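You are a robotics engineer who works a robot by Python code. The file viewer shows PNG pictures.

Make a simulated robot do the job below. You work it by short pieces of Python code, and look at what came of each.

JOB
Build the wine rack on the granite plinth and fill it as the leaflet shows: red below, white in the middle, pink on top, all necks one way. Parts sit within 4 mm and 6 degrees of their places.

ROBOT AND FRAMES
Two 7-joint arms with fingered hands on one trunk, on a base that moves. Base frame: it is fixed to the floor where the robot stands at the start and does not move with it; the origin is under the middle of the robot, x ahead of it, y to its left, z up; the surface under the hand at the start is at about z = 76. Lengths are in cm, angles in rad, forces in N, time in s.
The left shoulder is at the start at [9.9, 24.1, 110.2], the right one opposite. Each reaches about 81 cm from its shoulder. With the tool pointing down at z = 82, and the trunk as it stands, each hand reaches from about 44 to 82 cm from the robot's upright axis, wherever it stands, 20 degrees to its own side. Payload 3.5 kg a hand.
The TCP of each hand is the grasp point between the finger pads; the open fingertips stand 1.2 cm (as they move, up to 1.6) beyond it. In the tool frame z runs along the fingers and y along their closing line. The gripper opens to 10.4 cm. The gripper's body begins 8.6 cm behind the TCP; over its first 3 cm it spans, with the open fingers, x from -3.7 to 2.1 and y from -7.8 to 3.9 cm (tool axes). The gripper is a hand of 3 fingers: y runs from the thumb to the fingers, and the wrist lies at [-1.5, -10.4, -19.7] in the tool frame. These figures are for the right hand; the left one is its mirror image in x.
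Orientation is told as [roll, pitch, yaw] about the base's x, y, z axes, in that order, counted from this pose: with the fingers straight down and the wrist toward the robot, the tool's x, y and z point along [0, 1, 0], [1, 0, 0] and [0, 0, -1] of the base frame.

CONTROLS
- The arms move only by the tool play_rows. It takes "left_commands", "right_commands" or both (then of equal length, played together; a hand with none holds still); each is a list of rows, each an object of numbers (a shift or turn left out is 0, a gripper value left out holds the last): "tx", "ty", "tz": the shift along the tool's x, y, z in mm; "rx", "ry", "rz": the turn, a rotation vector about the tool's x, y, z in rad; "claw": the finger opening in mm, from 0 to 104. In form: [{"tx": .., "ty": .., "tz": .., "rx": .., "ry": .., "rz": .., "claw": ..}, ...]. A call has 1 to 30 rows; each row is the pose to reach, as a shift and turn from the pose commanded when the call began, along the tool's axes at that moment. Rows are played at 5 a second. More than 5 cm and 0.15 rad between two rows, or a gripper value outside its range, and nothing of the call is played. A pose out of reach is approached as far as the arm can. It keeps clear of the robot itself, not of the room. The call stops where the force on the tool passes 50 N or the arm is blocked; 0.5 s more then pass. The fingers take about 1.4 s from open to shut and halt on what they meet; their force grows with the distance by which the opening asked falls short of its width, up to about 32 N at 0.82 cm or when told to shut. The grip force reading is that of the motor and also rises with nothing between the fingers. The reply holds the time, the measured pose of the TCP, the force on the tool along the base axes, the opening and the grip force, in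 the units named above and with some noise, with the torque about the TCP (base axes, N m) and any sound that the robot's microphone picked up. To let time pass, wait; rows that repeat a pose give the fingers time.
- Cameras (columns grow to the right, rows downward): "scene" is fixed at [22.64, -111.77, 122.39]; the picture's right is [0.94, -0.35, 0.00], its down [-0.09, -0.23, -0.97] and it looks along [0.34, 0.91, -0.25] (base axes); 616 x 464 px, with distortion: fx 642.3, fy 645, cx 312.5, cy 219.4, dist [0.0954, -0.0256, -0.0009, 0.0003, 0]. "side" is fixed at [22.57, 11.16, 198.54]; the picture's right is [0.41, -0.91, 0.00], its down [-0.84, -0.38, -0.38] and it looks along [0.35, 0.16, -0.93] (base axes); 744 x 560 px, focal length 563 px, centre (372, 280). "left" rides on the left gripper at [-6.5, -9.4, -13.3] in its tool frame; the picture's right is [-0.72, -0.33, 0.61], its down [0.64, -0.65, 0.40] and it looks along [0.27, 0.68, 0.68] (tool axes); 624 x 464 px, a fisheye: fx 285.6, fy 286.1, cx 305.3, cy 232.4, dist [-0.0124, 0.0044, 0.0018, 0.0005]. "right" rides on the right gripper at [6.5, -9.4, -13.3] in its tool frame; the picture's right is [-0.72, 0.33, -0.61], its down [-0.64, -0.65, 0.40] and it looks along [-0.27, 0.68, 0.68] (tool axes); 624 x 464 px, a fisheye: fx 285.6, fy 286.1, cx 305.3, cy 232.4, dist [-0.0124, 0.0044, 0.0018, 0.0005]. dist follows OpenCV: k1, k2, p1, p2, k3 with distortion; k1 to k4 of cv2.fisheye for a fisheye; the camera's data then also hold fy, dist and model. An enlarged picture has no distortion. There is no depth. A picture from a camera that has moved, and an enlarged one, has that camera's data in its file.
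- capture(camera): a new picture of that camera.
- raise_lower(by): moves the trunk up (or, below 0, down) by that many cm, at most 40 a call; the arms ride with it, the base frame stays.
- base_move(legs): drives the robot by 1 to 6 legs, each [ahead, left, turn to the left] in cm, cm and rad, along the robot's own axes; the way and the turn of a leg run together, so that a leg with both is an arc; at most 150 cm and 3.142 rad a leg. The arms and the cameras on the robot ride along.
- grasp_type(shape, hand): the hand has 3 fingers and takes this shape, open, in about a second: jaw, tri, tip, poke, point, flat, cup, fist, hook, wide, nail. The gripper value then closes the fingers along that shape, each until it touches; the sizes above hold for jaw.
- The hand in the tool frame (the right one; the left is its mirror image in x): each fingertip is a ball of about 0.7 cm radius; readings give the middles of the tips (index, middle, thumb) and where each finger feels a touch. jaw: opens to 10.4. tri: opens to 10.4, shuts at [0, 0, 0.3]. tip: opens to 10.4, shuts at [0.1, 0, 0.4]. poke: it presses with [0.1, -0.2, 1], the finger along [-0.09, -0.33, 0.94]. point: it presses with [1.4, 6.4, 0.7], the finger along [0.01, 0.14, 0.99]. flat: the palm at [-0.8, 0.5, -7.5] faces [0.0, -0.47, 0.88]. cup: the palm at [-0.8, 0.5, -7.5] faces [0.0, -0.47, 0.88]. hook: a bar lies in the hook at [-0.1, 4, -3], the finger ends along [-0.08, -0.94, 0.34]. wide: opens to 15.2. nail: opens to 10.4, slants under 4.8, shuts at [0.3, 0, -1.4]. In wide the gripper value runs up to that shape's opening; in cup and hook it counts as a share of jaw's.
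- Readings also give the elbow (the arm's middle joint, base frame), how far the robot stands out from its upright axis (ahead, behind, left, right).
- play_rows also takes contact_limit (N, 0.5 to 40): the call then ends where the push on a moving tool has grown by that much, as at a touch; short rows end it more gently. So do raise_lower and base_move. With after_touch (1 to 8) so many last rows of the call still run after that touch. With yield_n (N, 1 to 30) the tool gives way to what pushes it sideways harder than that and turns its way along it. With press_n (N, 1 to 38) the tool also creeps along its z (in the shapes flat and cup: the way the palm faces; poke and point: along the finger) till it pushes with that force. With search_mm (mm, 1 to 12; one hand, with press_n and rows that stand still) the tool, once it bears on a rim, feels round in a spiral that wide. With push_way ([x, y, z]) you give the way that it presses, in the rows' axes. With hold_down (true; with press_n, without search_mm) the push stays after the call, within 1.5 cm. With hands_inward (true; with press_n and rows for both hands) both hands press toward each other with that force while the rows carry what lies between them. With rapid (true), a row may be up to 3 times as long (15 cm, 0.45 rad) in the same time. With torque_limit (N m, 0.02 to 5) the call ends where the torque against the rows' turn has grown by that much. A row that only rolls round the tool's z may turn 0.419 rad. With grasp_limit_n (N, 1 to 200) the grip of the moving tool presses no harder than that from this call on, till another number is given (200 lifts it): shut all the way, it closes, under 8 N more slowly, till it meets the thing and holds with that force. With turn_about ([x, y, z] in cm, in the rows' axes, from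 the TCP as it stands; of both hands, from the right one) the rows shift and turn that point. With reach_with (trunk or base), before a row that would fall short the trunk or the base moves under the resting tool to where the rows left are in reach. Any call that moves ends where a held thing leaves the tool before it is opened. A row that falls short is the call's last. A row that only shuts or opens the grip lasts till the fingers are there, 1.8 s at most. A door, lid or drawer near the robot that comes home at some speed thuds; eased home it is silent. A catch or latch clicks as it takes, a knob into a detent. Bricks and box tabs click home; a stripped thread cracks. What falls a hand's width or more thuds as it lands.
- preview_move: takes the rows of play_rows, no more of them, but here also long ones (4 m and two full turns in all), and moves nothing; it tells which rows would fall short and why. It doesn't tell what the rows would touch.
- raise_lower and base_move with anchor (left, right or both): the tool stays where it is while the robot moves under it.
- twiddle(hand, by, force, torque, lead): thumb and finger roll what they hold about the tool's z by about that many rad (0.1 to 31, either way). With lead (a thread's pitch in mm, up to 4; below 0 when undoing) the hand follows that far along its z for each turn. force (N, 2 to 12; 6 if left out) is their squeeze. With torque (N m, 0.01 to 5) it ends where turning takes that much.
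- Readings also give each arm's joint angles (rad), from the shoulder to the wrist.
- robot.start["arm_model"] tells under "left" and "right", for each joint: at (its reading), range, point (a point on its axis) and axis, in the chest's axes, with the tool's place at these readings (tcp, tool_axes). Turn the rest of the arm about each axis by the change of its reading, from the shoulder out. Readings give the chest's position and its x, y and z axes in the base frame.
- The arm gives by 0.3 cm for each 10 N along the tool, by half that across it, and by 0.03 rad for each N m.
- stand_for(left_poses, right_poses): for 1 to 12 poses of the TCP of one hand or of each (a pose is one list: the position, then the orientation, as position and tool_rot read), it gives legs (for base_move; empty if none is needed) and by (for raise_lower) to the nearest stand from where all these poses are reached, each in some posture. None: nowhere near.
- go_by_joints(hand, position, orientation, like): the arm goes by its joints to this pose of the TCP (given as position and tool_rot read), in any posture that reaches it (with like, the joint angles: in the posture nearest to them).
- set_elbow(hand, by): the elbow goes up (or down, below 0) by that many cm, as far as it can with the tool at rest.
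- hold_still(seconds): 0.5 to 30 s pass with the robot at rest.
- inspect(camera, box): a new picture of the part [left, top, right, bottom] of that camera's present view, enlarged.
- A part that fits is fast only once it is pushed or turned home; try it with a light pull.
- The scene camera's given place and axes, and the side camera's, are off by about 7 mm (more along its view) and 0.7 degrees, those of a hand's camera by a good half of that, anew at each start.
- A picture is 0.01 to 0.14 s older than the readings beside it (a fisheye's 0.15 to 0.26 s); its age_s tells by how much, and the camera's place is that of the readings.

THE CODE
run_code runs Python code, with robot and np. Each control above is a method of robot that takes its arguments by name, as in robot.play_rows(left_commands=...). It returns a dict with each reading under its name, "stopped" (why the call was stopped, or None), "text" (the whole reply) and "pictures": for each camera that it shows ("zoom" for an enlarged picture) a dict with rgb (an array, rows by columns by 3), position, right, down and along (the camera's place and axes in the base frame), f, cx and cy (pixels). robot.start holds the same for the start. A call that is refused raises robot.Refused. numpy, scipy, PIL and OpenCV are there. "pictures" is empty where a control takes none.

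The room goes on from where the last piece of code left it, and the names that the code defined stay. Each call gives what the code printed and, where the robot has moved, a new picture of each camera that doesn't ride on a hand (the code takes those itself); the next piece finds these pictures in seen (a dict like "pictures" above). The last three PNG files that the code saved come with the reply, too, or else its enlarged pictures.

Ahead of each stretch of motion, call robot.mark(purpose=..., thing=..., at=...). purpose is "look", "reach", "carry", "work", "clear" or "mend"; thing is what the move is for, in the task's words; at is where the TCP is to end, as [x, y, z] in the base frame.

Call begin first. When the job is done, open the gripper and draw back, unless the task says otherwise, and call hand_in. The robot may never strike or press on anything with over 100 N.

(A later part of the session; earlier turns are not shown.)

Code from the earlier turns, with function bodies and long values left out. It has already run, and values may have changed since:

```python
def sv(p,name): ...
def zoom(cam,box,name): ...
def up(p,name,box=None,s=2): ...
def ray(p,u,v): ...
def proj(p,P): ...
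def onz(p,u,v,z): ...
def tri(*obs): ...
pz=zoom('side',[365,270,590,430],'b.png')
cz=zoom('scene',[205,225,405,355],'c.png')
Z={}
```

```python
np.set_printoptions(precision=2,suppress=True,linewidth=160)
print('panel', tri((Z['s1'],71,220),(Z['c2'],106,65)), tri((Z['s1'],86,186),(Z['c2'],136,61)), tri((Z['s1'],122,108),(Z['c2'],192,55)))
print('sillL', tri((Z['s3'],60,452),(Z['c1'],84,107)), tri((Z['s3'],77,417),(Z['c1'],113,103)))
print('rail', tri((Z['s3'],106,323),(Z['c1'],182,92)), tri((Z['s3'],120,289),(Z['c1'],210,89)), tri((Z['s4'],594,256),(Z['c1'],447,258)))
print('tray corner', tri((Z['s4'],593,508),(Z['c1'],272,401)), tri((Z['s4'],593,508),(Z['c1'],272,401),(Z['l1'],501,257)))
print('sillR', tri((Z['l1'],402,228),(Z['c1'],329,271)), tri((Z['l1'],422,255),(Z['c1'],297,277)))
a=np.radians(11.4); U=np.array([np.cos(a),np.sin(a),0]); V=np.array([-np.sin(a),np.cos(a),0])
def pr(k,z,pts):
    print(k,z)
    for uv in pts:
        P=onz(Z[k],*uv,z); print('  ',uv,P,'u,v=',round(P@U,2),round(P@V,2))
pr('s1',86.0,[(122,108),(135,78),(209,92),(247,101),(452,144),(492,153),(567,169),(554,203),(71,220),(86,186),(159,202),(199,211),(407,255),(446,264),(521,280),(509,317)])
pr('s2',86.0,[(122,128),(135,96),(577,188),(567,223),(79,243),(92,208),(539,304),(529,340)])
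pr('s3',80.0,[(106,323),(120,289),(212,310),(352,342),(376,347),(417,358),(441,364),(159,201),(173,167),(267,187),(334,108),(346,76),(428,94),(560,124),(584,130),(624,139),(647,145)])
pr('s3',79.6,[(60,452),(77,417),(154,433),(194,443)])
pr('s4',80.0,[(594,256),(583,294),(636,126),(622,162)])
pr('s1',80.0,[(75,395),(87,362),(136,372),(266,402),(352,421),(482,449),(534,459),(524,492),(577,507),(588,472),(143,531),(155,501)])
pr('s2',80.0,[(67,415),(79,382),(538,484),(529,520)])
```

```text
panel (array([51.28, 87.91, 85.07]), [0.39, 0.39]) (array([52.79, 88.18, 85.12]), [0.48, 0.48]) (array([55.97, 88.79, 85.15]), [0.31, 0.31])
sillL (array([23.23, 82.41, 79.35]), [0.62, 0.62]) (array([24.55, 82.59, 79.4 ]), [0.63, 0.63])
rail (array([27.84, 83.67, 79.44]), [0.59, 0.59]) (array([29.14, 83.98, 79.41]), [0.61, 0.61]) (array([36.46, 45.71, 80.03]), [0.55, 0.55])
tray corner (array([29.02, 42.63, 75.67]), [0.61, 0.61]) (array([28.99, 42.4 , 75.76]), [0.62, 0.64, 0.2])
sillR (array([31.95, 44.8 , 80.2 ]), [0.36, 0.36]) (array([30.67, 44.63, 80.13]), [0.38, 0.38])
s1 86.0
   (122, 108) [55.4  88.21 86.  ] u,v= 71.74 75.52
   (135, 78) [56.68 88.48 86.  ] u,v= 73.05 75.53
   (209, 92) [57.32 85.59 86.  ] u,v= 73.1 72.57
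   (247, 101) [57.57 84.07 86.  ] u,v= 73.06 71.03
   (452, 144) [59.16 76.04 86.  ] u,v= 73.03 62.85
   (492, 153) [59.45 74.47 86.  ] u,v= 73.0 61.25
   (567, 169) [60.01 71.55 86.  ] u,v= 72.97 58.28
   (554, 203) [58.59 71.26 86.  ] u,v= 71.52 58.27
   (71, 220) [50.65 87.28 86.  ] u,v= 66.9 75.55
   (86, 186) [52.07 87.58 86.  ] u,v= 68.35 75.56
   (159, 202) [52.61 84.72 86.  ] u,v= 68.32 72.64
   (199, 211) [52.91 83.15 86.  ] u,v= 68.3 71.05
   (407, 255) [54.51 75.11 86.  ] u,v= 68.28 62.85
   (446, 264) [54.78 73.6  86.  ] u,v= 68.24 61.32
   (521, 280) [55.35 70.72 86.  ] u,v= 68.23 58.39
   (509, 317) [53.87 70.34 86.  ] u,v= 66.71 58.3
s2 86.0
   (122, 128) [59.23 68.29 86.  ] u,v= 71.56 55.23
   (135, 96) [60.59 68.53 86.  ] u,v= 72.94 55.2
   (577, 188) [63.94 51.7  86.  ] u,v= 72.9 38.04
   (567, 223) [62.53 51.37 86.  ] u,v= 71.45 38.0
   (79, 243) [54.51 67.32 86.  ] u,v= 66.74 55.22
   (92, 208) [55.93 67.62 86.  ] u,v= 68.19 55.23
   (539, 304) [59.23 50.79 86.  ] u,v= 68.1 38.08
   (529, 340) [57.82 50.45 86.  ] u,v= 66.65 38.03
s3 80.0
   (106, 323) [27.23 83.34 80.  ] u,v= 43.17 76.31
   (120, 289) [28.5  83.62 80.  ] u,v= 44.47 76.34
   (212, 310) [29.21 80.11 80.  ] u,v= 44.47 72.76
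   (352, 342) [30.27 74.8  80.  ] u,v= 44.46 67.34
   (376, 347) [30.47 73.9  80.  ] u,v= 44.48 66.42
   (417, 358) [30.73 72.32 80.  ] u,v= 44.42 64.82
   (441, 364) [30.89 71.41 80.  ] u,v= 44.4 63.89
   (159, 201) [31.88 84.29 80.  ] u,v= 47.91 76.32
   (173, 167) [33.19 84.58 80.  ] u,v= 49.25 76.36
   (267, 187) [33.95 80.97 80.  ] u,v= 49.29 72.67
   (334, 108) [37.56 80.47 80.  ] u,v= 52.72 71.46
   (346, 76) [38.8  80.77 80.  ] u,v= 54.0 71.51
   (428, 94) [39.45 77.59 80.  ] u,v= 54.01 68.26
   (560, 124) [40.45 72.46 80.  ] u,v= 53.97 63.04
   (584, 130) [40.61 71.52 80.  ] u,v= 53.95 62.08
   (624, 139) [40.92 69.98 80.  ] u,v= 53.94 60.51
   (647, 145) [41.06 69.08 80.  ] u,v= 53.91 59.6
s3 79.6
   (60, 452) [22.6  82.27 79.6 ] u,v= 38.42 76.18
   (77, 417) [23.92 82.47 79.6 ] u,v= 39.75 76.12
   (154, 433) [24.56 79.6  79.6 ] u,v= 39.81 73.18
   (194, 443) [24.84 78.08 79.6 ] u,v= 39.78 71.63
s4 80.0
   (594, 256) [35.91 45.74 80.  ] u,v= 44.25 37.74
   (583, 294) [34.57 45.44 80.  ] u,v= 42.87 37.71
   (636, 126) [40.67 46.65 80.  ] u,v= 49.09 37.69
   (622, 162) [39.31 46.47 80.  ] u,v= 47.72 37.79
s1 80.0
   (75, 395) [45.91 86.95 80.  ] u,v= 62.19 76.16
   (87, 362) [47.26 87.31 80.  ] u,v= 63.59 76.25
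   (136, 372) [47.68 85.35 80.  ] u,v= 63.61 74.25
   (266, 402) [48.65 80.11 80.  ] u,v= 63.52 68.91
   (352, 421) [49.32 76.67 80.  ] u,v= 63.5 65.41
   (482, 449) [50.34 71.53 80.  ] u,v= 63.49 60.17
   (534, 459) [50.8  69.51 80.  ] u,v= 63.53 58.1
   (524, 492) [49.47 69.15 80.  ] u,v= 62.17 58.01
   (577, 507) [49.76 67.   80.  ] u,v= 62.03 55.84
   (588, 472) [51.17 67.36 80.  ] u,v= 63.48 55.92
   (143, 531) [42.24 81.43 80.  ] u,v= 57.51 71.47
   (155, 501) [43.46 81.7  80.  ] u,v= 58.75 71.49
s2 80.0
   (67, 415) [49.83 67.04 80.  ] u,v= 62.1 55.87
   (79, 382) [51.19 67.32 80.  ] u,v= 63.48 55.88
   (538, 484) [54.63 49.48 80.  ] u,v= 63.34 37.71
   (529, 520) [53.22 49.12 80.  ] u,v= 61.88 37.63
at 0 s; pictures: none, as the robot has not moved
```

```python
src=r'''
import numpy as np, cv2, copy
from scipy.spatial.transform import Rotation as Rot
from scipy.optimize import least_squares
from scipy.ndimage import gaussian_filter1d, map_coordinates
from PIL import Image
def Rz(a): return Rot.from_rotvec([0,0,a]).as_matrix()
def Rv(w): return Rot.from_rotvec(np.array(w,float)).as_matrix()
def camR(p):
    M=np.stack([p['right'],p['down'],p['along']],1).astype(float); u,s,vt=np.linalg.svd(M); return u@vt
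def profile(kind,G):
    # returns list of (s,h,sharp), counter-clockwise
    nw=G['nw']/2; pt=G['pitch']
    if kind=='sill': L,H,bot,top,cr=G['Lp'],G['Hs'],[],[-G['rs'],G['rs']],[]; db=0; dt=G['ds']
    elif kind=='panel': L,H,bot,top,cr=G['Lp'],G['Hp'],[-G['rs'],G['rs']],[-G['rs'],G['rs']],[]; db=G['dpb']; dt=G['dpt']
    elif kind=='long': L,H,bot,top,cr=G['L4'],G['Hr'],[-G['ss'],G['ss']],[-pt,pt],[-1.5*pt,-.5*pt,.5*pt,1.5*pt]; db=G['drb']; dt=G['drt']
    elif kind=='mid': L,H,bot,top,cr=G['L3'],G['Hr'],[-pt,pt],[-pt/2,pt/2],[-pt,0,pt]; db=G['drb']; dt=G['drt']
    elif kind=='short': L,H,bot,top,cr=G['L2'],G['Hr'],[-pt/2,pt/2],[],[-pt/2,pt/2]; db=G['drb']; dt=0
    P=[(-L/2,0,1)]
    for b in bot: P+=[(b-nw,0,1),(b-nw,db,1),(b+nw,db,1),(b+nw,0,1)]
    P+=[(L/2,0,1),(L/2,H,1)]
    for s,k in sorted([(t,'n') for t in top]+[(c,'c') for c in cr],reverse=True):
        if k=='n': P+=[(s+nw,H,1),(s+nw,H-dt,1),(s-nw,H-dt,1),(s-nw,H,1)]
        else:
            c=G['cw']/2; d=G['cd']; R=(c*c+d*d)/(2*d); a0=np.arcsin(min(1,c/R))
            for i,a in enumerate(np.linspace(a0,-a0,9)): P.append((s+R*np.sin(a),H-d+R-R*np.cos(a),1 if i in(0,8) else 0))
    P+=[(-L/2,H,1)]
    return np.array(P,float)
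def part_edges(kind,G):
    if kind=='plinth':
        E=[]
        def rect(cx,hx,hy,z):
            c=[(cx-hx,-hy,z),(cx+hx,-hy,z),(cx+hx,hy,z),(cx-hx,hy,z)]
            return [(c[i],c[(i+1)%4]) for i in range(4)]
        E+=rect(0,G['PL']/2,G['PW']/2,0)
        for s in(-1,1): E+=rect(s*G['ss'],G['sw']/2,G['sl']/2,0)
        return np.array(E,float)
    P=profile(kind,G); t=G['t']/2; n=len(P); Q=np.roll(P,-1,0)
    E=[]
    for y in(-t,t): E.append(np.stack([np.c_[P[:,0],np.full(n,y),P[:,1]],np.c_[Q[:,0],np.full(n,y),Q[:,1]]],1))
    S=P[P[:,2]>0]; m=len(S)
    E.append(np.stack([np.c_[S[:,0],np.full(m,-t),S[:,1]],np.c_[S[:,0],np.full(m,t),S[:,1]]],1))
    return np.concatenate(E)
_sd={}
def sdf2(kind,G):
    P=profile(kind,G); key=(kind,np.round(P,2).tobytes())
    if key not in _sd:
        m=np.zeros((700,2300),np.uint8); cv2.fillPoly(m,[np.round(np.c_[(P[:,0]+23)*50,(P[:,1]+2)*50]).astype(np.int32)],1)
        _sd[key]=(cv2.distanceTransform(1-m,cv2.DIST_L2,5)-cv2.distanceTransform(m,cv2.DIST_L2,5))/50
    return _sd[key]
def blocked_part(kind,G,R,p,o,X,mar=0.04):
    ol=(o-p)@R; Xl=(X-p)@R; D=ol-Xl
    if kind=='plinth':
        lam=(0-Xl[:,2])/D[:,2]; Y=Xl+lam[:,None]*D
        return (Xl[:,2]<-0.05)&(abs(Y[:,0])<G['PL']/2)&(abs(Y[:,1])<G['PW']/2)
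    t=G['t']/2-mar; sd=sdf2(kind,G); P=profile(kind,G)
    lo=np.array([P[:,0].min(),-t,0]); hi=np.array([P[:,0].max(),t,P[:,1].max()])
    D=np.where(abs(D)<1e-9,1e-9,D)
    a=(lo-Xl)/D; b=(hi-Xl)/D; l0=np.maximum(np.minimum(a,b).max(1),0); l1=np.minimum(np.maximum(a,b).min(1),1)
    out=np.zeros(len(X),bool); i=np.where(l1>l0)[0]
    if len(i):
        lam=l0[i,None]+(l1-l0)[i,None]*np.linspace(0,1,40)[None]
        s=Xl[i,0,None]+lam*D[i,0,None]; h=Xl[i,2,None]+lam*D[i,2,None]
        v=sd[np.clip(((h+2)*50+.5).astype(int),0,699),np.clip(((s+23)*50+.5).astype(int),0,2299)]
        out[i]=(v<-mar).any(1)
    return out
def segdist(o,X,a,b):
    # distance between segments X->o and a->b (sampled along ab)
    T=np.linspace(0,1,max(2,int(np.linalg.norm(b-a)/0.7)+1)); C=a+T[:,None]*(b-a)
    D=o-X; L2=(D*D).sum(1); W=C[None]-X[:,None]; lam=np.clip((W*D[:,None]).sum(2)/L2[:,None],0,1)
    return np.linalg.norm(W-lam[...,None]*D[:,None],axis=2).min(1)
def pin(p,Rc,o,X):
    c=(X-o)@Rc; z=np.maximum(c[...,2],1e-3)
    return np.stack([c[...,0]/z*p['f']+p['cx'],c[...,1]/z*p.get('fy',p['f'])+p['cy']],-1),c[...,2]
def find_edges(img,uv,tn,w,tl=3,minc=5):
    # uv in coordinates where the pixel centre is index+0.5
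    n=np.c_[-tn[:,1],tn[:,0]]; W=float(np.max(w))+3; off=np.arange(-W,W+.01,0.5); ts=np.linspace(-1,1,7)
    tl=np.broadcast_to(tl,len(uv))
    pts=uv[:,None,None]+off[None,:,None,None]*n[:,None,None]+ts[None,None,:,None]*(tn*tl[:,None])[:,None,None]-0.5
    mx=pts[...,0].reshape(len(uv),-1).astype(np.float32); my=pts[...,1].reshape(len(uv),-1).astype(np.float32)
    v=cv2.remap(img,mx,my,cv2.INTER_LINEAR,borderMode=cv2.BORDER_REPLICATE).reshape(len(uv),len(off),7,3).mean(2)
    g=np.linalg.norm(gaussian_filter1d(v,2.0,axis=1,order=1),axis=2)*2
    w=np.broadcast_to(w,len(uv))[:,None]
    pk=(g>=np.roll(g,1,1))&(g>np.roll(g,-1,1))&(abs(off)[None]<=w)
    sc=np.where(pk,g*np.exp(-.5*(off[None]/w)**2*2),0); k=sc.argmax(1); i=np.arange(len(uv)); k=np.clip(k,1,len(off)-2)
    a,b,c=g[i,k-1],g[i,k],g[i,k+1]; d=0.5*(a-c)/np.where(abs(a-2*b+c)<1e-6,-1e-6,a-2*b+c)
    o=off[k]+0.5*np.clip(d,-1,1); ok=(sc[i,k]>0)&(b>minc)
    return uv+o[:,None]*n,n,ok,b
'''
open('vis.py','w').write(src); exec(src)
import time
def tiles(cam,pts,zoomf=6,margin=6):
    """zoom tiles that cover the given 3D points"""
    full=robot.capture(camera=cam)['pictures'][cam]; Hh,Ww=full['rgb'].shape[:2]
    q=np.atleast_2d(np.array(pts,float)); front=((q-full['position'])@full['along'])/np.linalg.norm(q-full['position'],axis=1)>0.35
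    uv=proj(full,q[front]); uv=uv[(uv[:,0]>0)&(uv[:,0]<Ww)&(uv[:,1]>0)&(uv[:,1]<Hh)]
    bw=int(Ww/zoomf)+1; bh=int(Hh/zoomf)+1
    if cam in('left','right'): bh=bw
    out=[]
    while len(uv):
        x0=uv[:,0].min()-margin; col=uv[uv[:,0]<x0+bw-margin]; y0=col[:,1].min()-margin
        x0=int(np.clip(x0,0,Ww-bw)); y0=int(np.clip(y0,0,Hh-bh))
        ins=(uv[:,0]>=x0)&(uv[:,0]<=x0+bw-(margin/2 if x0+bw<Ww else 0))&(uv[:,1]>=y0)&(uv[:,1]<=y0+bh-(margin/2 if y0+bh<Hh else 0))
        if not ins.any(): break
        uv=uv[~ins]
        try: p=dict(robot.inspect(camera=cam,box=[x0,y0,x0+bw,y0+bh])['pictures']['zoom'])
        except robot.Refused as e: print('refused',e); continue
        p['cam']=cam; p['box']=[x0,y0,x0+bw,y0+bh]; p['rgb']=np.asarray(p['rgb']).astype(np.uint8); out.append(p)
    return out
G=dict(t=1.4,nw=1.6,pitch=8.6,Lp=17.1,Hs=3.4,ds=0.9,Hp=9.3,dpb=0.9,dpt=0.9,rs=4.9,L4=38.5,L3=29,L2=18.2,Hr=3.6,drb=0.9,drt=0.9,ss=17.15,cw=5.3,cd=1.5,PL=40.3,PW=20,sw=1.6,sl=17.3)
def uvw(u,v,z): return u*U+v*V+np.array([0,0,z])
yawT=np.radians(11.2)+np.pi/2
OB={}
for n,k,u,v in [('sillB','sill',39.1,67.6),('sillA','sill',38.95,46.3),('long1','long',43.7,57.05),('long2','long',48.5,57.05),('mid1','mid',53.3,57.0),('mid2','mid',58.1,57.0),('shortB','short',62.85,67.1),('shortA','short',62.7,46.8),('panB1','panel',67.55,66.95),('panA1','panel',67.4,46.65),('panB2','panel',72.3,66.9),('panA2','panel',72.2,46.6)]:
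    OB[n]=dict(kind=k,p=uvw(u,v,76.4),R=Rz(yawT))
OB['plinth']=dict(kind='plinth',p=np.array([62.4,3.8,78.2]),R=Rz(np.radians(9.6)+np.pi/2))
def obj_pts(n,step=1.0):
    o=OB[n]; E=part_edges(o['kind'],G); out=[]
    for a,b in E:
        m=max(2,int(np.linalg.norm(b-a)/step)); out.append(a+np.linspace(0,1,m)[:,None]*(b-a))
    return np.concatenate(out)@o['R'].T+o['p']
allp=np.concatenate([obj_pts(n) for n in OB])
t0=time.time()
T0=[]
for cam,zf in(('side',5),('scene',6),('left',4),('right',4)):
    T=tiles(cam,allp,zf); print(cam,len(T),time.time()-t0); T0+=T
for p in T0: p['pose']=p['cam']+'0'
print([(p['cam'],p['box'],p['f']) for p in T0])
```

```text
side 6 4.317353248596191
scene 6 8.20842695236206
left 7 15.051530122756958
right 3 18.49496054649353
[('side', [63, 207, 212, 320], 2792.0), ('side', [63, 311, 212, 424], 2792.0), ('side', [203, 227, 352, 340], 2792.0), ('side', [203, 332, 352, 445], 2792.0), ('side', [370, 279, 519, 392], 2792.0), ('side', [454, 308, 603, 421], 2792.0), ('scene', [73, 190, 176, 268], 3837.4), ('scene', [167, 169, 270, 247], 3824.9), ('scene', [209, 243, 312, 321], 3829.1), ('scene', [284, 252, 387, 330], 3833.2), ('scene', [298, 293, 401, 371], 3845.8), ('scene', [394, 300, 497, 378], 3837.4), ('left', [182, 241, 339, 398], 916.4), ('left', [211, 283, 368, 440], 819.9), ('left', [233, 307, 390, 464], 743.3), ('left', [382, 43, 539, 200], 565.5), ('left', [382, 191, 539, 348], 696.9), ('left', [382, 307, 539, 464], 333.6), ('left', [467, 55, 624, 212], 302.3), ('right', [0, 26, 157, 183], 319.7), ('right', [107, 157, 264, 314], 861.9), ('right', [210, 216, 367, 373], 1003.5)]
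at 0 s; pictures: 054_zoom.png, 055_zoom.png, 056_zoom.png
```

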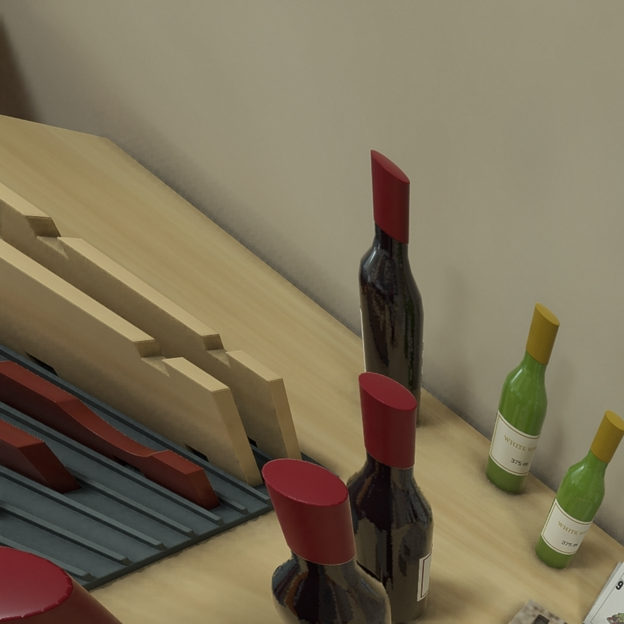

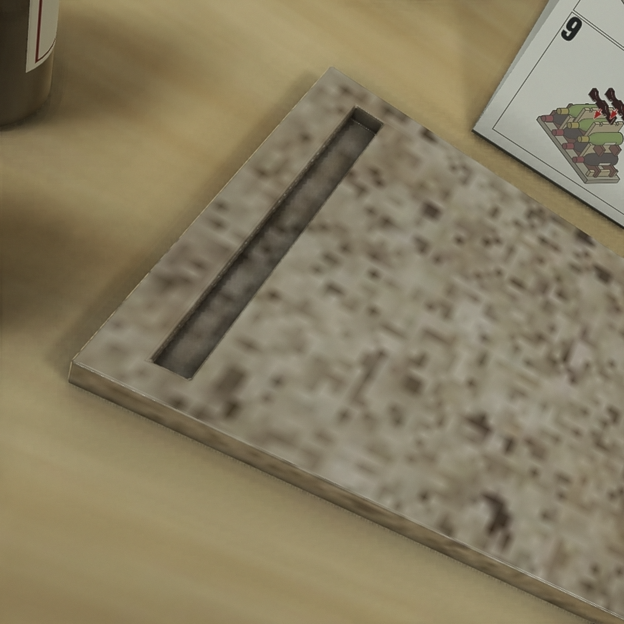

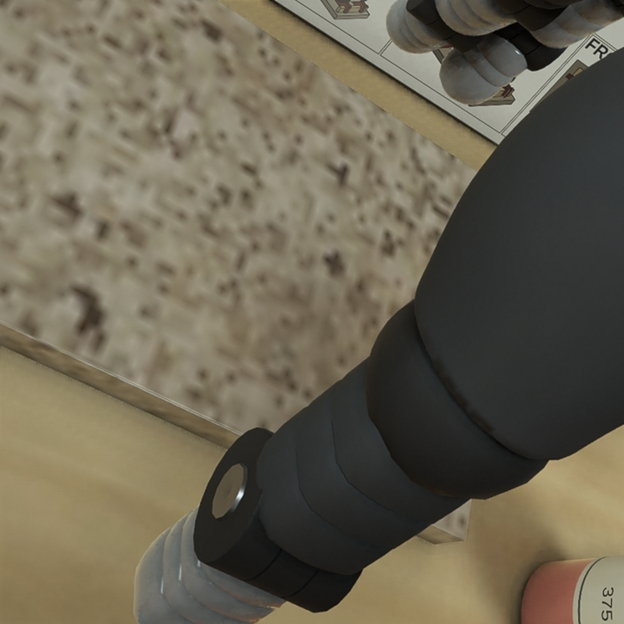

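```python
src2=r'''
CAM={c:np.zeros(6) for c in('side','scene','left','right')}   # translation, rotation in the camera's axes
POSE={}   # per-stop correction of a hand camera (world translation, world rotation about the camera)
def campose(p,CAM_=None,POSE_=None):
    CAM_=CAM if CAM_ is None else CAM_; POSE_=POSE if POSE_ is None else POSE_
    if '_R' not in p: p['_R']=camR(p)
    R0=p['_R']; c=CAM_[p['cam']]; o=np.array(p['position'],float)+R0@c[:3]; R=R0@Rv(c[3:])
    e=POSE_.get(p.get('pose'))
    if e is not None: o=o+e[:3]; R=Rv(e[3:])@R
    return R,o
def fixed(p):
    R,o=campose(p); q=dict(p); q.update(position=o,right=R[:,0],down=R[:,1],along=R[:,2]); return q
OCC=[]   # capsules (a,b,r) that hide things
def samples(p,names,step=0.4,occ=None,hide=None):
    R,o=campose(p); out=[]; Hh,Ww=p['rgb'].shape[:2]
    for n in names:
        ob=OB[n]; E=part_edges(ob['kind'],G); L=np.linalg.norm(E[:,1]-E[:,0],axis=1)
        ei=[];fr=[]
        for i,l in enumerate(L):
            st=step if l<3 else step*1.5
            m=max(1,int((l-0.3)/st+.5)); f=(0.15+(np.arange(m)+.5)/m*(l-0.3))/l if l>0.35 else np.array([.5]); ei+=[i]*len(f); fr+=list(f)
        ei=np.array(ei); fr=np.array(fr); Ew=E@ob['R'].T+ob['p']
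        X=Ew[ei,0]+fr[:,None]*(Ew[ei,1]-Ew[ei,0]); Tn=(Ew[ei,1]-Ew[ei,0])/L[ei,None]
        uv,z=pin(p,R,o,X); ok=(z>3)&(uv[:,0]>8)&(uv[:,0]<Ww-8)&(uv[:,1]>8)&(uv[:,1]<Hh-8)
        if ob.get('zmin') is not None: ok&=X[:,2]>ob['zmin']
        i=np.where(ok)[0]
        if not len(i): continue
        for m,b in OB.items():
            if b.get('off') or not len(i): continue
            i=i[~blocked_part(b['kind'],G,b['R'],b['p'],o,X[i])]
        for a,b,r in (OCC if occ is None else occ)+p.get('occ',[]):
            if len(i): i=i[segdist(o,X[i],np.array(a,float),np.array(b,float))>r]
        if not len(i): continue
        uv2,_=pin(p,R,o,X[i]+0.1*Tn[i]); tn=uv2-uv[i]; ln=np.linalg.norm(tn,axis=1); tn/=ln[:,None]
        nrm=np.c_[-tn[:,1],tn[:,0]]
        # pixels per cm across the edge
        J=np.stack([pin(p,R,o,X[i]+0.1*e)[0]-uv[i] for e in np.eye(3)],2)*10; sc=np.linalg.norm((J*nrm[:,:,None]).sum(1),axis=1)
        k=ln*10*L[ei[i]]>5
        i=i[k]
        if len(i): out.append(dict(p=p,n=n,ei=ei[i],fr=fr[i],uv=uv[i],tn=tn[k],sc=sc[k],tl=np.clip(ln[k]*1.5,1,4),X=X[i]))
    return out
def measure(pics,names,win,step=0.4,minc=3):
    M=[]
    for p in pics:
        if '_f' not in p: p['_f']=p['rgb'].astype(np.float32)
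        for s in samples(p,names,step):
            q,nr,ok,g=find_edges(p['_f'],s['uv'],s['tn'],np.maximum(win*s['sc'],2.0),s['tl'],minc)
            kind=OB[s['n']]['kind']
            if kind!='plinth':
                good=np.zeros(len(q),bool)
                for sg in(-1,1):
                    r=np.clip((q+sg*nr*3.5).astype(int),0,[p['rgb'].shape[1]-1,p['rgb'].shape[0]-1]); c=p['_f'][r[:,1],r[:,0]]+1
                    if kind in('sill','panel'): good|=(c[:,0]>c[:,2]*1.3)&(c[:,1]>c[:,0]*0.6)&(c[:,0]>55)
                    else: good|=(c[:,0]>c[:,1]*1.5)&(c[:,0]>c[:,2]*1.5)
                ok&=good
            if ok.sum(): M.append(dict(p=p,n=s['n'],ei=s['ei'][ok],fr=s['fr'][ok],q=q[ok],nr=nr[ok],sc=s['sc'][ok],g=g[ok]))
    return M
def solve(M,PTS=[],cams=[],poses=[],objs={},dims=[],extra=None,sig=0.03,verbose=True,ppr=(0.08,0.002)):
    """objs: name -> list of free dofs among 0..5 (own axes; 3..5 turn)"""
    idx=[];x0=[]
    for c in cams: idx+=[('c',c,i) for i in range(6)]; x0+=list(CAM[c])
    for c in poses: POSE.setdefault(c,np.zeros(6)); idx+=[('p',c,i) for i in range(6)]; x0+=list(POSE[c])
    for n,d in objs.items(): idx+=[('o',n,i) for i in d]; x0+=[0]*len(d)
    for d in dims: idx.append(('g',d,0)); x0.append(G[d])
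    x0=np.array(x0,float); names=set([m['n'] for m in M]+[t[1] for t in PTS])|set(objs)
    ec={}
    def unpack(x):
        C={k:v.copy() for k,v in CAM.items()}; P={k:v.copy() for k,v in POSE.items()}; D={n:np.zeros(6) for n in objs}; g=dict(G)
        for (t,n,i),v in zip(idx,x):
            if t=='c': C[n][i]=v
            elif t=='p': P[n][i]=v
            elif t=='o': D[n][i]=v
            else: g[n]=v
        O={n:dict(OB[n]) for n in OB}
        for n,d in D.items(): O[n]['p']=OB[n]['p']+OB[n]['R']@d[:3]; O[n]['R']=OB[n]['R']@Rv(d[3:])
        return C,P,O,g,D
    def res(x,parts=False):
        C,P,O,g,D=unpack(x); r=[]; key=tuple(g.values())
        if key not in ec: 
            if len(ec)>200: ec.clear()
            ec[key]={}
        E={}; cp={}
        for n in names:
            k=O[n]['kind']
            if k not in ec[key]: ec[key][k]=part_edges(k,g)
            E[n]=ec[key][k]@O[n]['R'].T+O[n]['p']
        def cpo(p):
            k=(p['cam'],p.get('pose'))
            if k not in cp: cp[k]=campose(p,C,P)
            return cp[k]
        for m in M:
            R,o=cpo(m['p']); e=E[m['n']][m['ei']]; X=e[:,0]+m['fr'][:,None]*(e[:,1]-e[:,0])
            r.append(((pin(m['p'],R,o,X)[0]-m['q'])*m['nr']).sum(1)/m['sc']/sig)
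        if parts: return r
        r=[np.sign(v)*np.sqrt(np.log1p(v*v))*0.5 for v in r]
        for p,n,f,uv in PTS:
            R,o=cpo(p); X=O[n]['R']@np.array(f(g),float)+O[n]['p']; u,z=pin(p,R,o,X); r.append((u-uv)/2.0)
        for c in cams:
            s=np.array([.5,.5,.8,.008,.008,.008])*(1 if c in('side','scene') else 0.6); r.append(C[c]/s)
        for c in poses: r.append(P[c]/np.repeat(ppr,3))
        for n,d in D.items(): r.append(d/np.array([2,2,2,.2,.2,.2]))
        for d in dims: r.append([(g[d]-G[d])/0.5])
        if extra: r.append(np.atleast_1d(extra(O,g,C,P)))
        return np.concatenate(r)
    xs=np.array([0.02 if (t in'cpo' and i>=3) else 1 for t,n,i in idx])
    s=least_squares(res,x0,x_scale=xs,max_nfev=25,ftol=1e-4)
    r=res(s.x,True)
    C,P,O,g,D=unpack(s.x); CAM.update(C); POSE.update(P); G.update(g)
    for n in objs: OB[n].update(O[n])
    for m,v in zip(M,r): m['res']=v*sig
    try: sd=np.sqrt(np.diag(np.linalg.inv(s.jac.T@s.jac)))
    except Exception: sd=np.zeros(len(idx))
    if verbose and M:
        st={}
        for m in M: st.setdefault(m['p'].get('pose'),[]).append(m['res'])
        print('  ',{k:(len(np.concatenate(v)),round(float(np.median(abs(np.concatenate(v)))),3)) for k,v in st.items()})
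    return dict(zip(idx,sd))
def overlay(p,names=None,M=None,s=1):
    im=cv2.resize(p['rgb'],None,fx=s,fy=s,interpolation=cv2.INTER_CUBIC)
    for t in samples(p,names or [n for n in OB if not OB[n].get('off')],0.15):
        for u in t['uv']: cv2.circle(im,(int((u[0]*s-.5)*8),int((u[1]*s-.5)*8)),6,(0,255,255),-1,cv2.LINE_AA,3)
    return im
def sheet(ims,name,cols=2,size=None):
    h=max(i.shape[0] for i in ims); w=max(i.shape[1] for i in ims); rows=(len(ims)+cols-1)//cols
    S=np.zeros((h*rows,w*cols,3),np.uint8)
    for k,i in enumerate(ims): S[k//cols*h:k//cols*h+i.shape[0],k%cols*w:k%cols*w+i.shape[1]]=i
    if size: S=cv2.resize(S,None,fx=size,fy=size,interpolation=cv2.INTER_AREA)
    Image.fromarray(S).save(name)
'''
open('vis2.py','w').write(src2); exec(src2)
Z['pz']=pz; Z['cz']=cz
for k,p in Z.items():
    p['cam']={'s':'side','c':'scene','l':'left','r':'right','p':'side'}[k[0]]; p['pose']=p['cam']+'0'; p['rgb']=np.asarray(p['rgb']).astype(np.uint8)
# local: x to the left, y toward the robot
def pc(a,b): return lambda g:(a*g['PL']/2,b*g['PW']/2,0)
def sc_(side,a,b): return lambda g:(side*g['ss']+a*g['sw']/2,b*g['sl']/2,0)
def top(L,H,a,b,h=1): return lambda g:(a*g[L]/2,b*g['t']/2,g[H]*h)
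PTS=[]
def add(n,f,*obs):
    for k,u,v in obs: PTS.append((Z[k],n,f,np.array([u,v],float)))
add('plinth',pc(1,-1),('pz',109,66),('cz',289,109),('r1',342,156))
add('plinth',pc(1,1),('pz',38,341),('cz',46,151),('r1',119,409))
add('plinth',pc(-1,1),('pz',652,497),('l2',445,359))
add('plinth',pc(-1,-1),('pz',690,207),('l2',258,376))
add('plinth',sc_(1,1,-1),('pz',136,91),('r1',364,189))
add('plinth',sc_(1,-1,-1),('pz',158,96),('r1',388,204),('cz',297,123))
add('plinth',sc_(1,1,1),('pz',76,328),('r1',190,406),('cz',75,154))
add('plinth',sc_(1,-1,1),('pz',99,333),('r1',223,423),('cz',83,161))
add('plinth',sc_(-1,1,1),('pz',596,462),('l2',401,386),('cz',307,313))
add('plinth',sc_(-1,-1,-1),('pz',655,216),('l2',256,387))
add('panB1',top('Lp','Hp',1,1),('s1',71,220),('c2',106,65))
add('panB1',top('Lp','Hp',1,-1),('s1',86,186),('c2',136,61))
add('panB1',top('Lp','Hp',-1,-1),('s1',521,280))
add('panB1',top('Lp','Hp',-1,-1,0.04),('s1',596,385))
add('panB2',top('Lp','Hp',1,1),('s1',122,108),('c2',192,55))
add('panB2',top('Lp','Hp',-1,-1),('s1',567,169))
add('panA1',top('Lp','Hp',1,1),('s2',79,243)); add('panA1',top('Lp','Hp',-1,-1),('s2',539,304))
add('panA2',top('Lp','Hp',1,1),('s2',122,128)); add('panA2',top('Lp','Hp',-1,-1),('s2',577,188))
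add('sillB',top('Lp','Hs',1,1),('s3',60,452),('c1',84,107)); add('sillB',top('Lp','Hs',1,-1),('s3',77,417),('c1',113,103))
add('sillB',top('Lp','Hs',-1,-1),('l1',152,462),('c1',203,174)); add('sillB',top('Lp','Hs',-1,1),('l1',166,495),('c1',171,178))
add('sillA',top('Lp','Hs',-1,-1),('l1',402,228),('c1',329,271)); add('sillA',top('Lp','Hs',-1,1),('l1',422,255),('c1',297,277))
add('sillA',top('Lp','Hs',1,1),('l1',201,464),('c1',188,190)); add('sillA',top('Lp','Hs',-1,-1,0),('c1',337,370))
add('long1',top('L4','Hr',1,1),('s3',106,323),('c1',182,92)); add('long1',top('L4','Hr',-1,-1),('s4',594,256),('c1',447,258),('l1',342,141)); add('long1',top('L4','Hr',-1,-1,0),('c1',453,355))
add('long2',top('L4','Hr',1,1),('s3',159,201),('c1',279,80)); add('long2',top('L4','Hr',-1,-1),('s4',636,126),('l1',287,73))
add('mid1',top('L3','Hr',1,1),('s3',334,108),('c1',402,86))
add('shortB',top('L2','Hr',1,1),('s1',75,395)); add('shortB',top('L2','Hr',-1,-1),('s1',534,459))
add('shortA',top('L2','Hr',1,1),('s2',67,415)); add('shortA',top('L2','Hr',-1,-1),('s2',538,484))
TRAY=[n for n in OB if n!='plinth']
def ex0(O,g,C,P):
    zs=np.array([O[n]['p'][2] for n in TRAY]); ys=np.array([np.arctan2(O[n]['R'][1,0],O[n]['R'][0,0]) for n in TRAY])
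    return np.r_[(zs-zs.mean())/0.005,(ys-ys.mean())/0.005,(zs.mean()-76.4)/0.4,(g['L3']-29)/.3]
ob={n:[0,1,2,5] for n in OB}
solve([],PTS,cams=list(CAM),poses=['left0','right0'],objs=ob,dims=['t','Lp','Hs','Hp','L4','L2','Hr','ss','PL','PW','sw','sl'],extra=ex0)
def show():
    print({k:round(float(v),3) for k,v in G.items()})
    for c in CAM: print(c,CAM[c][:3],np.degrees(CAM[c][3:]))
    for n,o in OB.items(): print(n,o['p'],np.degrees(Rot.from_matrix(o['R']).as_euler('xyz')))
show()
for p,n,f,uv in PTS:
    R,o=campose(p); e=pin(p,R,o,OB[n]['R']@np.array(f(G))+OB[n]['p'])[0]-uv
    if np.linalg.norm(e)>2.5: print(p['cam'],n,uv,e)
sheet([overlay(p) for p in T0[:4]],'a.png'); sheet([overlay(p) for p in T0[6:10]],'b.png'); sheet([overlay(T0[i]) for i in(12,14,15,20)],'c.png')
```

```text
{'t': 1.384, 'nw': 1.6, 'pitch': 8.6, 'Lp': 17.071, 'Hs': 4.08, 'ds': 0.9, 'Hp': 9.667, 'dpb': 0.9, 'dpt': 0.9, 'rs': 4.9, 'L4': 38.106, 'L3': 29.0, 'L2': 17.893, 'Hr': 4.1, 'drb': 0.9, 'drt': 0.9, 'ss': 17.039, 'cw': 5.3, 'cd': 1.5, 'PL': 40.023, 'PW': 19.889, 'sw': 1.569, 'sl': 17.136}
side [0.05 0.07 1.14] [ 0.15 -0.05 -0.13]
scene [ 0.11  0.88 -0.74] [ 0.32 -0.21  0.49]
left [-0.46 -0.09 -0.52] [ 0.07 -0.13  0.04]
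right [-0.07  0.09 -0.32] [ 0.02 -0.08  0.  ]
sillB [25.39 73.09 76.38] [  0.     0.   101.26]
sillA [29.28 53.47 76.38] [  0.     0.   101.32]
long1 [31.97 64.14 76.38] [  0.     0.   101.08]
long2 [36.62 65.06 76.38] [  0.     0.   101.22]
mid1 [41.33 65.79 76.38] [  0.     0.   101.21]
mid2 [45.69 67.36 76.38] [  0.     0.   101.21]
shortB [48.52 77.71 76.38] [  0.     0.   101.26]
shortA [52.4  57.99 76.38] [  0.     0.   101.13]
panB1 [53.22 78.68 76.38] [  0.     0.   101.14]
panA1 [57.08 58.94 76.38] [  0.     0.   101.28]
panB2 [57.85 79.59 76.38] [  0.     0.   101.18]
panA2 [61.76 59.89 76.38] [  0.     0.   101.26]
plinth [62.8   4.17 78.03] [ 0.    0.   99.58]
scene panB1 [136.  61.] [-3.39  0.47]
at 0 s; pictures: a.png, b.png, c.png
```

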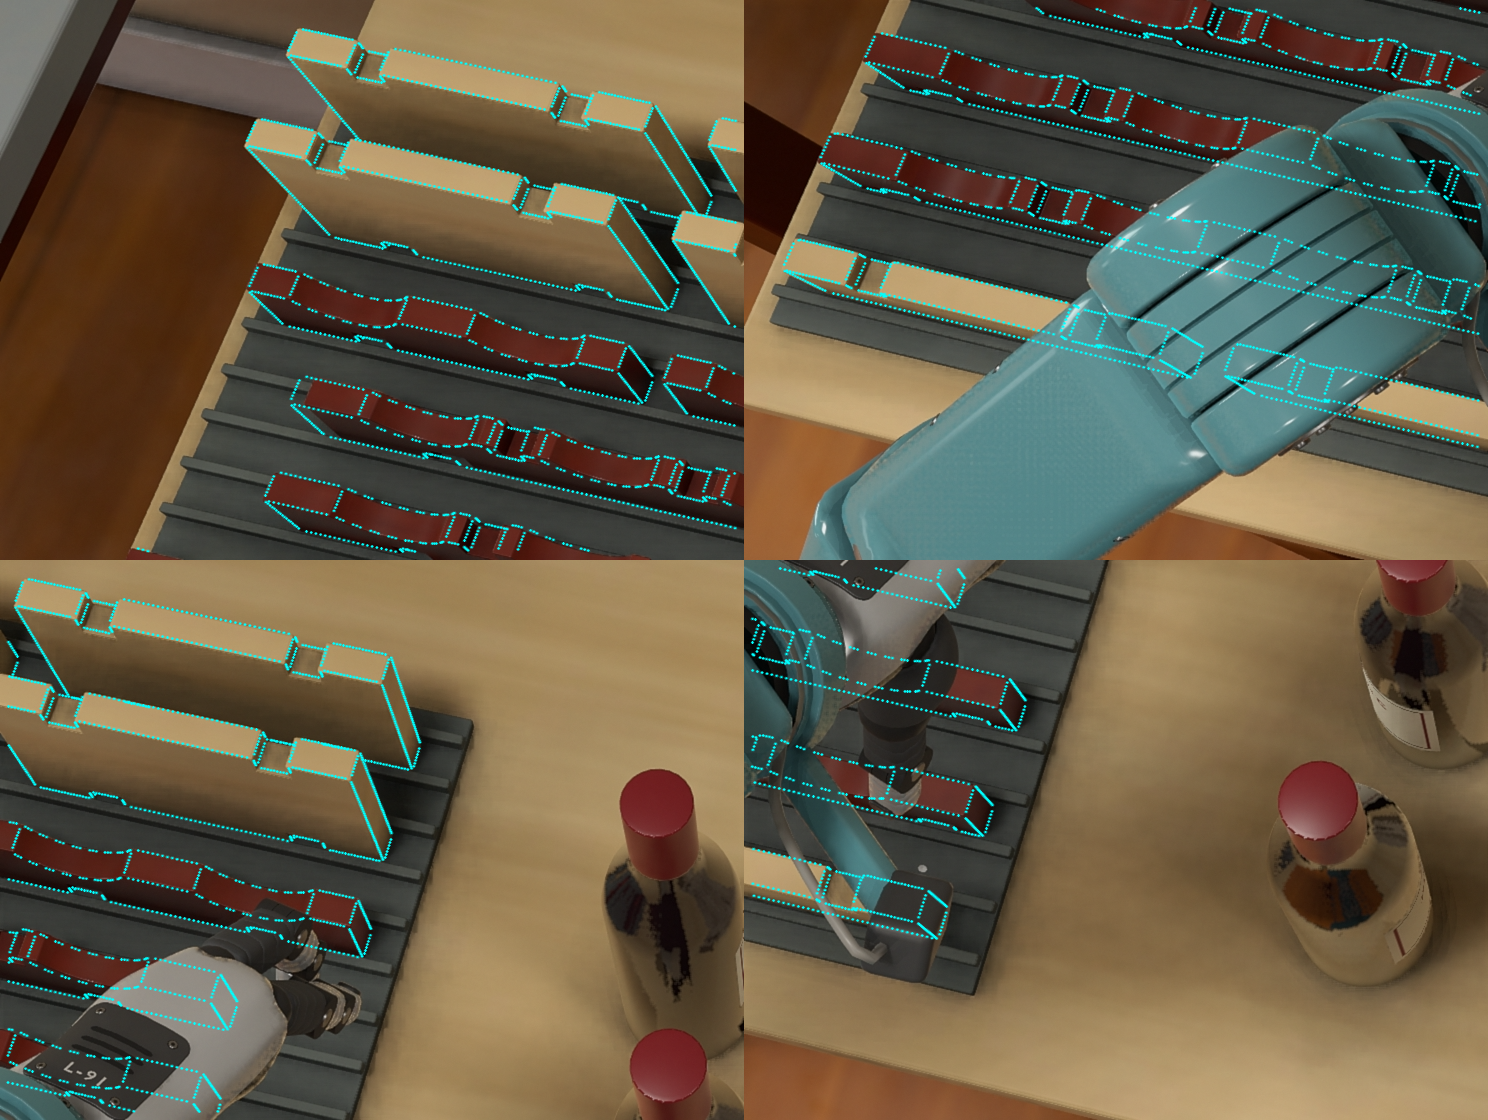

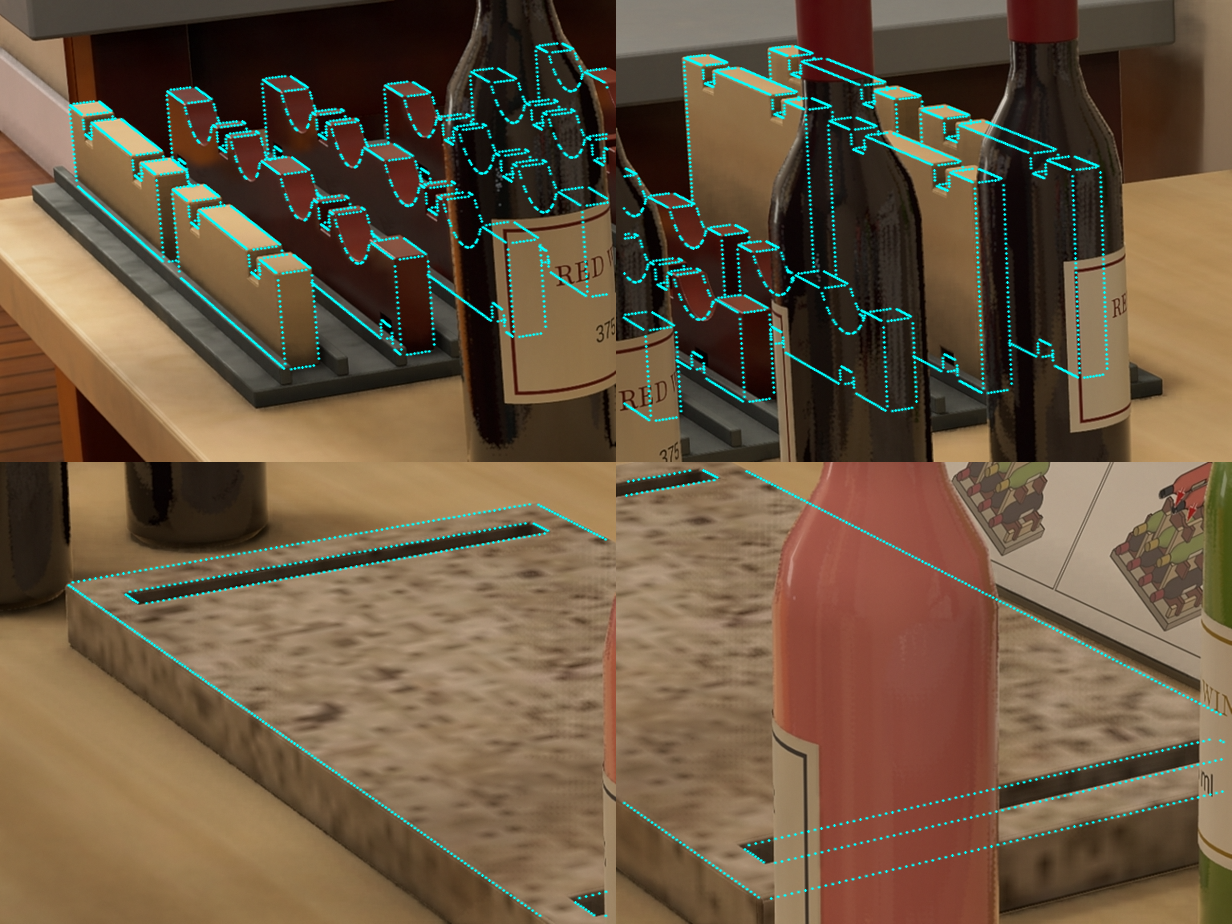

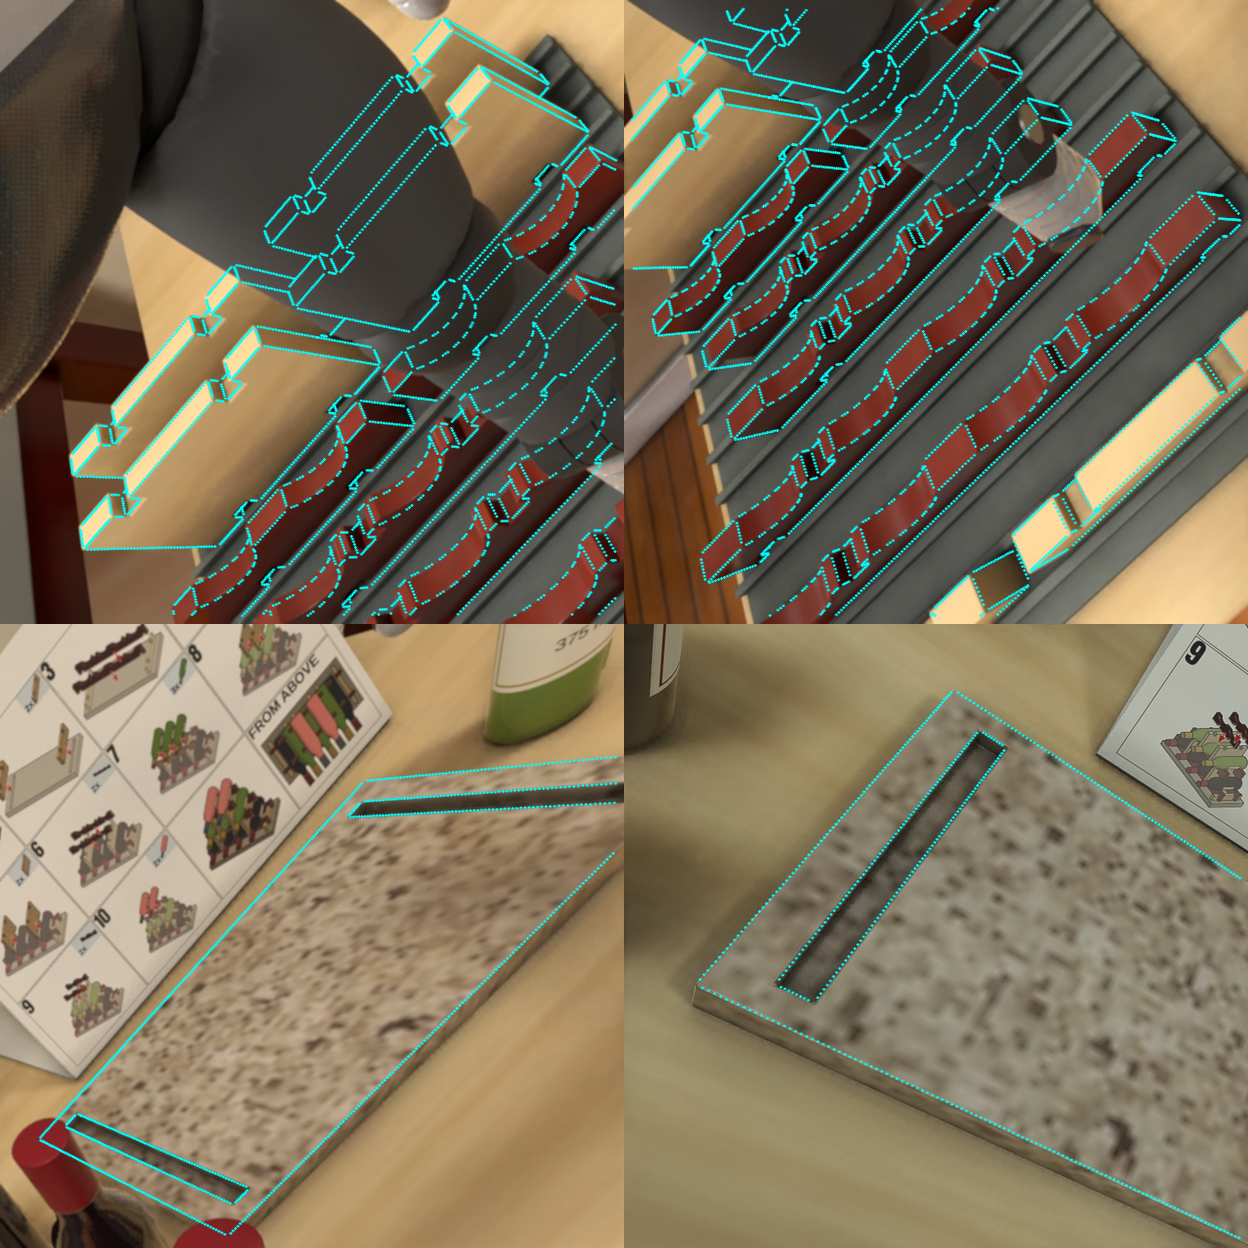

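```python
src3=r'''
AM=robot.start['arm_model']
R0T=np.array([[0,1,0],[1,0,0],[0,0,-1.]]).T
def rpy2R(r): return Rot.from_euler('xyz',r).as_matrix()@R0T
def R2rpy(R): return Rot.from_matrix(R@R0T.T).as_euler('xyz')
def rod(a,t):
    K=np.array([[0,-a[2],a[1]],[a[2],0,-a[0]],[-a[1],a[0],0]]); return np.eye(3)+np.sin(t)*K+(1-np.cos(t))*K@K
ARM={}
for h in('left','right'):
    m=AM[h]; A=np.array(m['axis'],float); A/=np.linalg.norm(A,axis=1)[:,None]
    u,s,vt=np.linalg.svd(np.array(m['tool_axes'],float).T)
    ARM[h]=dict(at=np.array(m['at']),P=np.array(m['point'],float),A=A,tcp=np.array(m['tcp'],float),R=u@vt,rng=np.array(m['range']))
def fk(h,q,ch):
    m=ARM[h]; R=ch[1].copy(); t=np.array(ch[0],float); P=[];A=[];F=[]
    for i in range(7):
        P.append(R@m['P'][i]+t); A.append(R@m['A'][i])
        Q=rod(m['A'][i],q[i]-m['at'][i]); t=t+R@(m['P'][i]-Q@m['P'][i]); R=R@Q; F.append((R,t))
    return R@m['tcp']+t,R@m['R'],np.array(P),np.array(A),F
def chest(r):
    u,s,vt=np.linalg.svd(np.array(r['chest axes'],float).T); return (np.array(r['chest position'],float),u@vt)
def ik(h,p,R,q0,ch,it=60,w=None,qref=None):
    q=np.array(q0,float); rng=ARM[h]['rng']; lo=rng[:,0]+0.03; hi=rng[:,1]-0.03
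    for k in range(it):
        t,Rt,P,A,_=fk(h,q,ch); e=np.r_[(p-t)/20,Rot.from_matrix(R@Rt.T).as_rotvec()]
        if np.linalg.norm(e)<2e-4 and (qref is None or k>15): break
        J=np.vstack([np.cross(A,t-P).T/20,A.T]); free=np.ones(7)
        for _ in range(2):
            Jf=J*free; Ji=Jf.T@np.linalg.inv(Jf@Jf.T+2e-3*np.eye(6)*(1 if np.linalg.norm(e)>.02 else .1)); dq=Ji@e
            if qref is not None and k<15: dq+=free*((np.eye(7)-Ji@Jf)@(qref-q))*0.3
            bad=((q+dq<lo)|(q+dq>hi))&(free>0)
            if not bad.any(): break
            free[bad]=0
        n=np.abs(dq).max(); q=np.clip(q+dq*min(1,0.35/max(n,1e-9)),lo,hi)
    t,Rt,*_=fk(h,q,ch)
    return q,np.linalg.norm(p-t),np.linalg.norm(Rot.from_matrix(R@Rt.T).as_rotvec())
def hand_caps(h,p,R,opening=10.4):
    sx=1 if h=='right' else -1; T=lambda x,y,z:p+R@np.array([sx*x,y,z]); g=opening/2+0.7
    return [(T(-1.5,-10.4,-19.7),T(-1.5,-6.5,-14.5),4.6),(T(-1,-6,-14),T(-0.5,0.3,-8.8),3.3),
      (T(0,-3.5,-10),T(0,-(g*.55+1.8),-4.5),1.9),(T(0,-(g*.55+1.8),-4.5),T(0,-g,0.2),1.0),
      (T(-0.3,1.5,-8),T(-0.3,g*.5+2.8,-4),1.9),(T(.6,g*.5+2.8,-4),T(.6,g,.3),0.95),(T(-1.1,g*.5+2.8,-4),T(-1.1,g,.3),0.95),
      (T(0,-8,-15),T(6.8,-10,-14.2),1.5),(T(6.9,-10.3,-14.3),T(6.9,-10.4,-14.4),2.4)]
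def arm_caps(h,q,ch,opening=10.4):
    t,R,P,A,F=fk(h,q,ch)
    return [(P[1],P[3],6.3),(P[3]-A[3]*2.5,P[3]+A[3]*2.5,6),(P[3],P[4],5.5),(P[4],P[5],5.0),(P[5]-A[5]*2.5,P[5]+A[5]*2.5,5.2)]+hand_caps(h,t,R,opening)
def robot_caps(r):
    return sum([arm_caps(h,r[h+'_joint angles'],chest(r),r[h+'_grip_width']) for h in('left','right')],[])
def draw_caps(im,p,caps,col=(255,255,0)):
    im=np.ascontiguousarray(im).copy()
    for a,b,r in caps:
        pts=[]
        for c in(a,b):
            c=np.array(c,float); d=c-p['position']; d/=np.linalg.norm(d); e=np.cross(d,[0.3,0.2,1]); e/=np.linalg.norm(e); f=np.cross(d,e)
            if d@p['along']<0.2: continue
            pts+=[c+r*(np.cos(t)*e+np.sin(t)*f) for t in np.linspace(0,6.28,24)]
        if pts: cv2.polylines(im,[cv2.convexHull(np.clip(proj(p,pts),-5000,5000).astype(np.int32))],True,col,1,cv2.LINE_AA)
    return im
'''
open('rob.py','w').write(src3); exec(src3)
ST=robot.start
for h in('left','right'):
    t,R,P,A,F=fk(h,ST[h+'_joint angles'],chest(ST)); print(t,R2rpy(R),P[3],ST[h+'_elbow'],(P[5]-t)@R,A[6]@R)
caps=robot_caps(ST)
p1=zoom('scene',[0,0,300,226],'a.png'); p1['cam']='scene'
p2=zoom('side',[40,280,400,551],'a.png'); p2['cam']='side'
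p3=zoom('side',[360,290,720,560],'a.png'); p3['cam']='side'
p4=zoom('scene',[0,130,300,464],'a.png'); p4['cam']='scene'
sheet([draw_caps(p['rgb'],fixed(p),caps) for p in(p1,p2,p3,p4)],'a.png')
```

```text
[ 37.87  39.92 107.67] [-0.  0. -0.] [ 13.12  53.97 106.87] [12.88, 54.11, 106.88] [  1.51 -10.45 -19.73] [ 0.  -0.6 -0.8]
[ 46.62   7.12 104.96] [ 0. -0.  0.] [ 39.35 -20.96 116.42] [39.57, -20.78, 115.95] [ -1.51 -10.43 -19.73] [0.  0.6 0.8]
at 0 s; pictures: a.png
```

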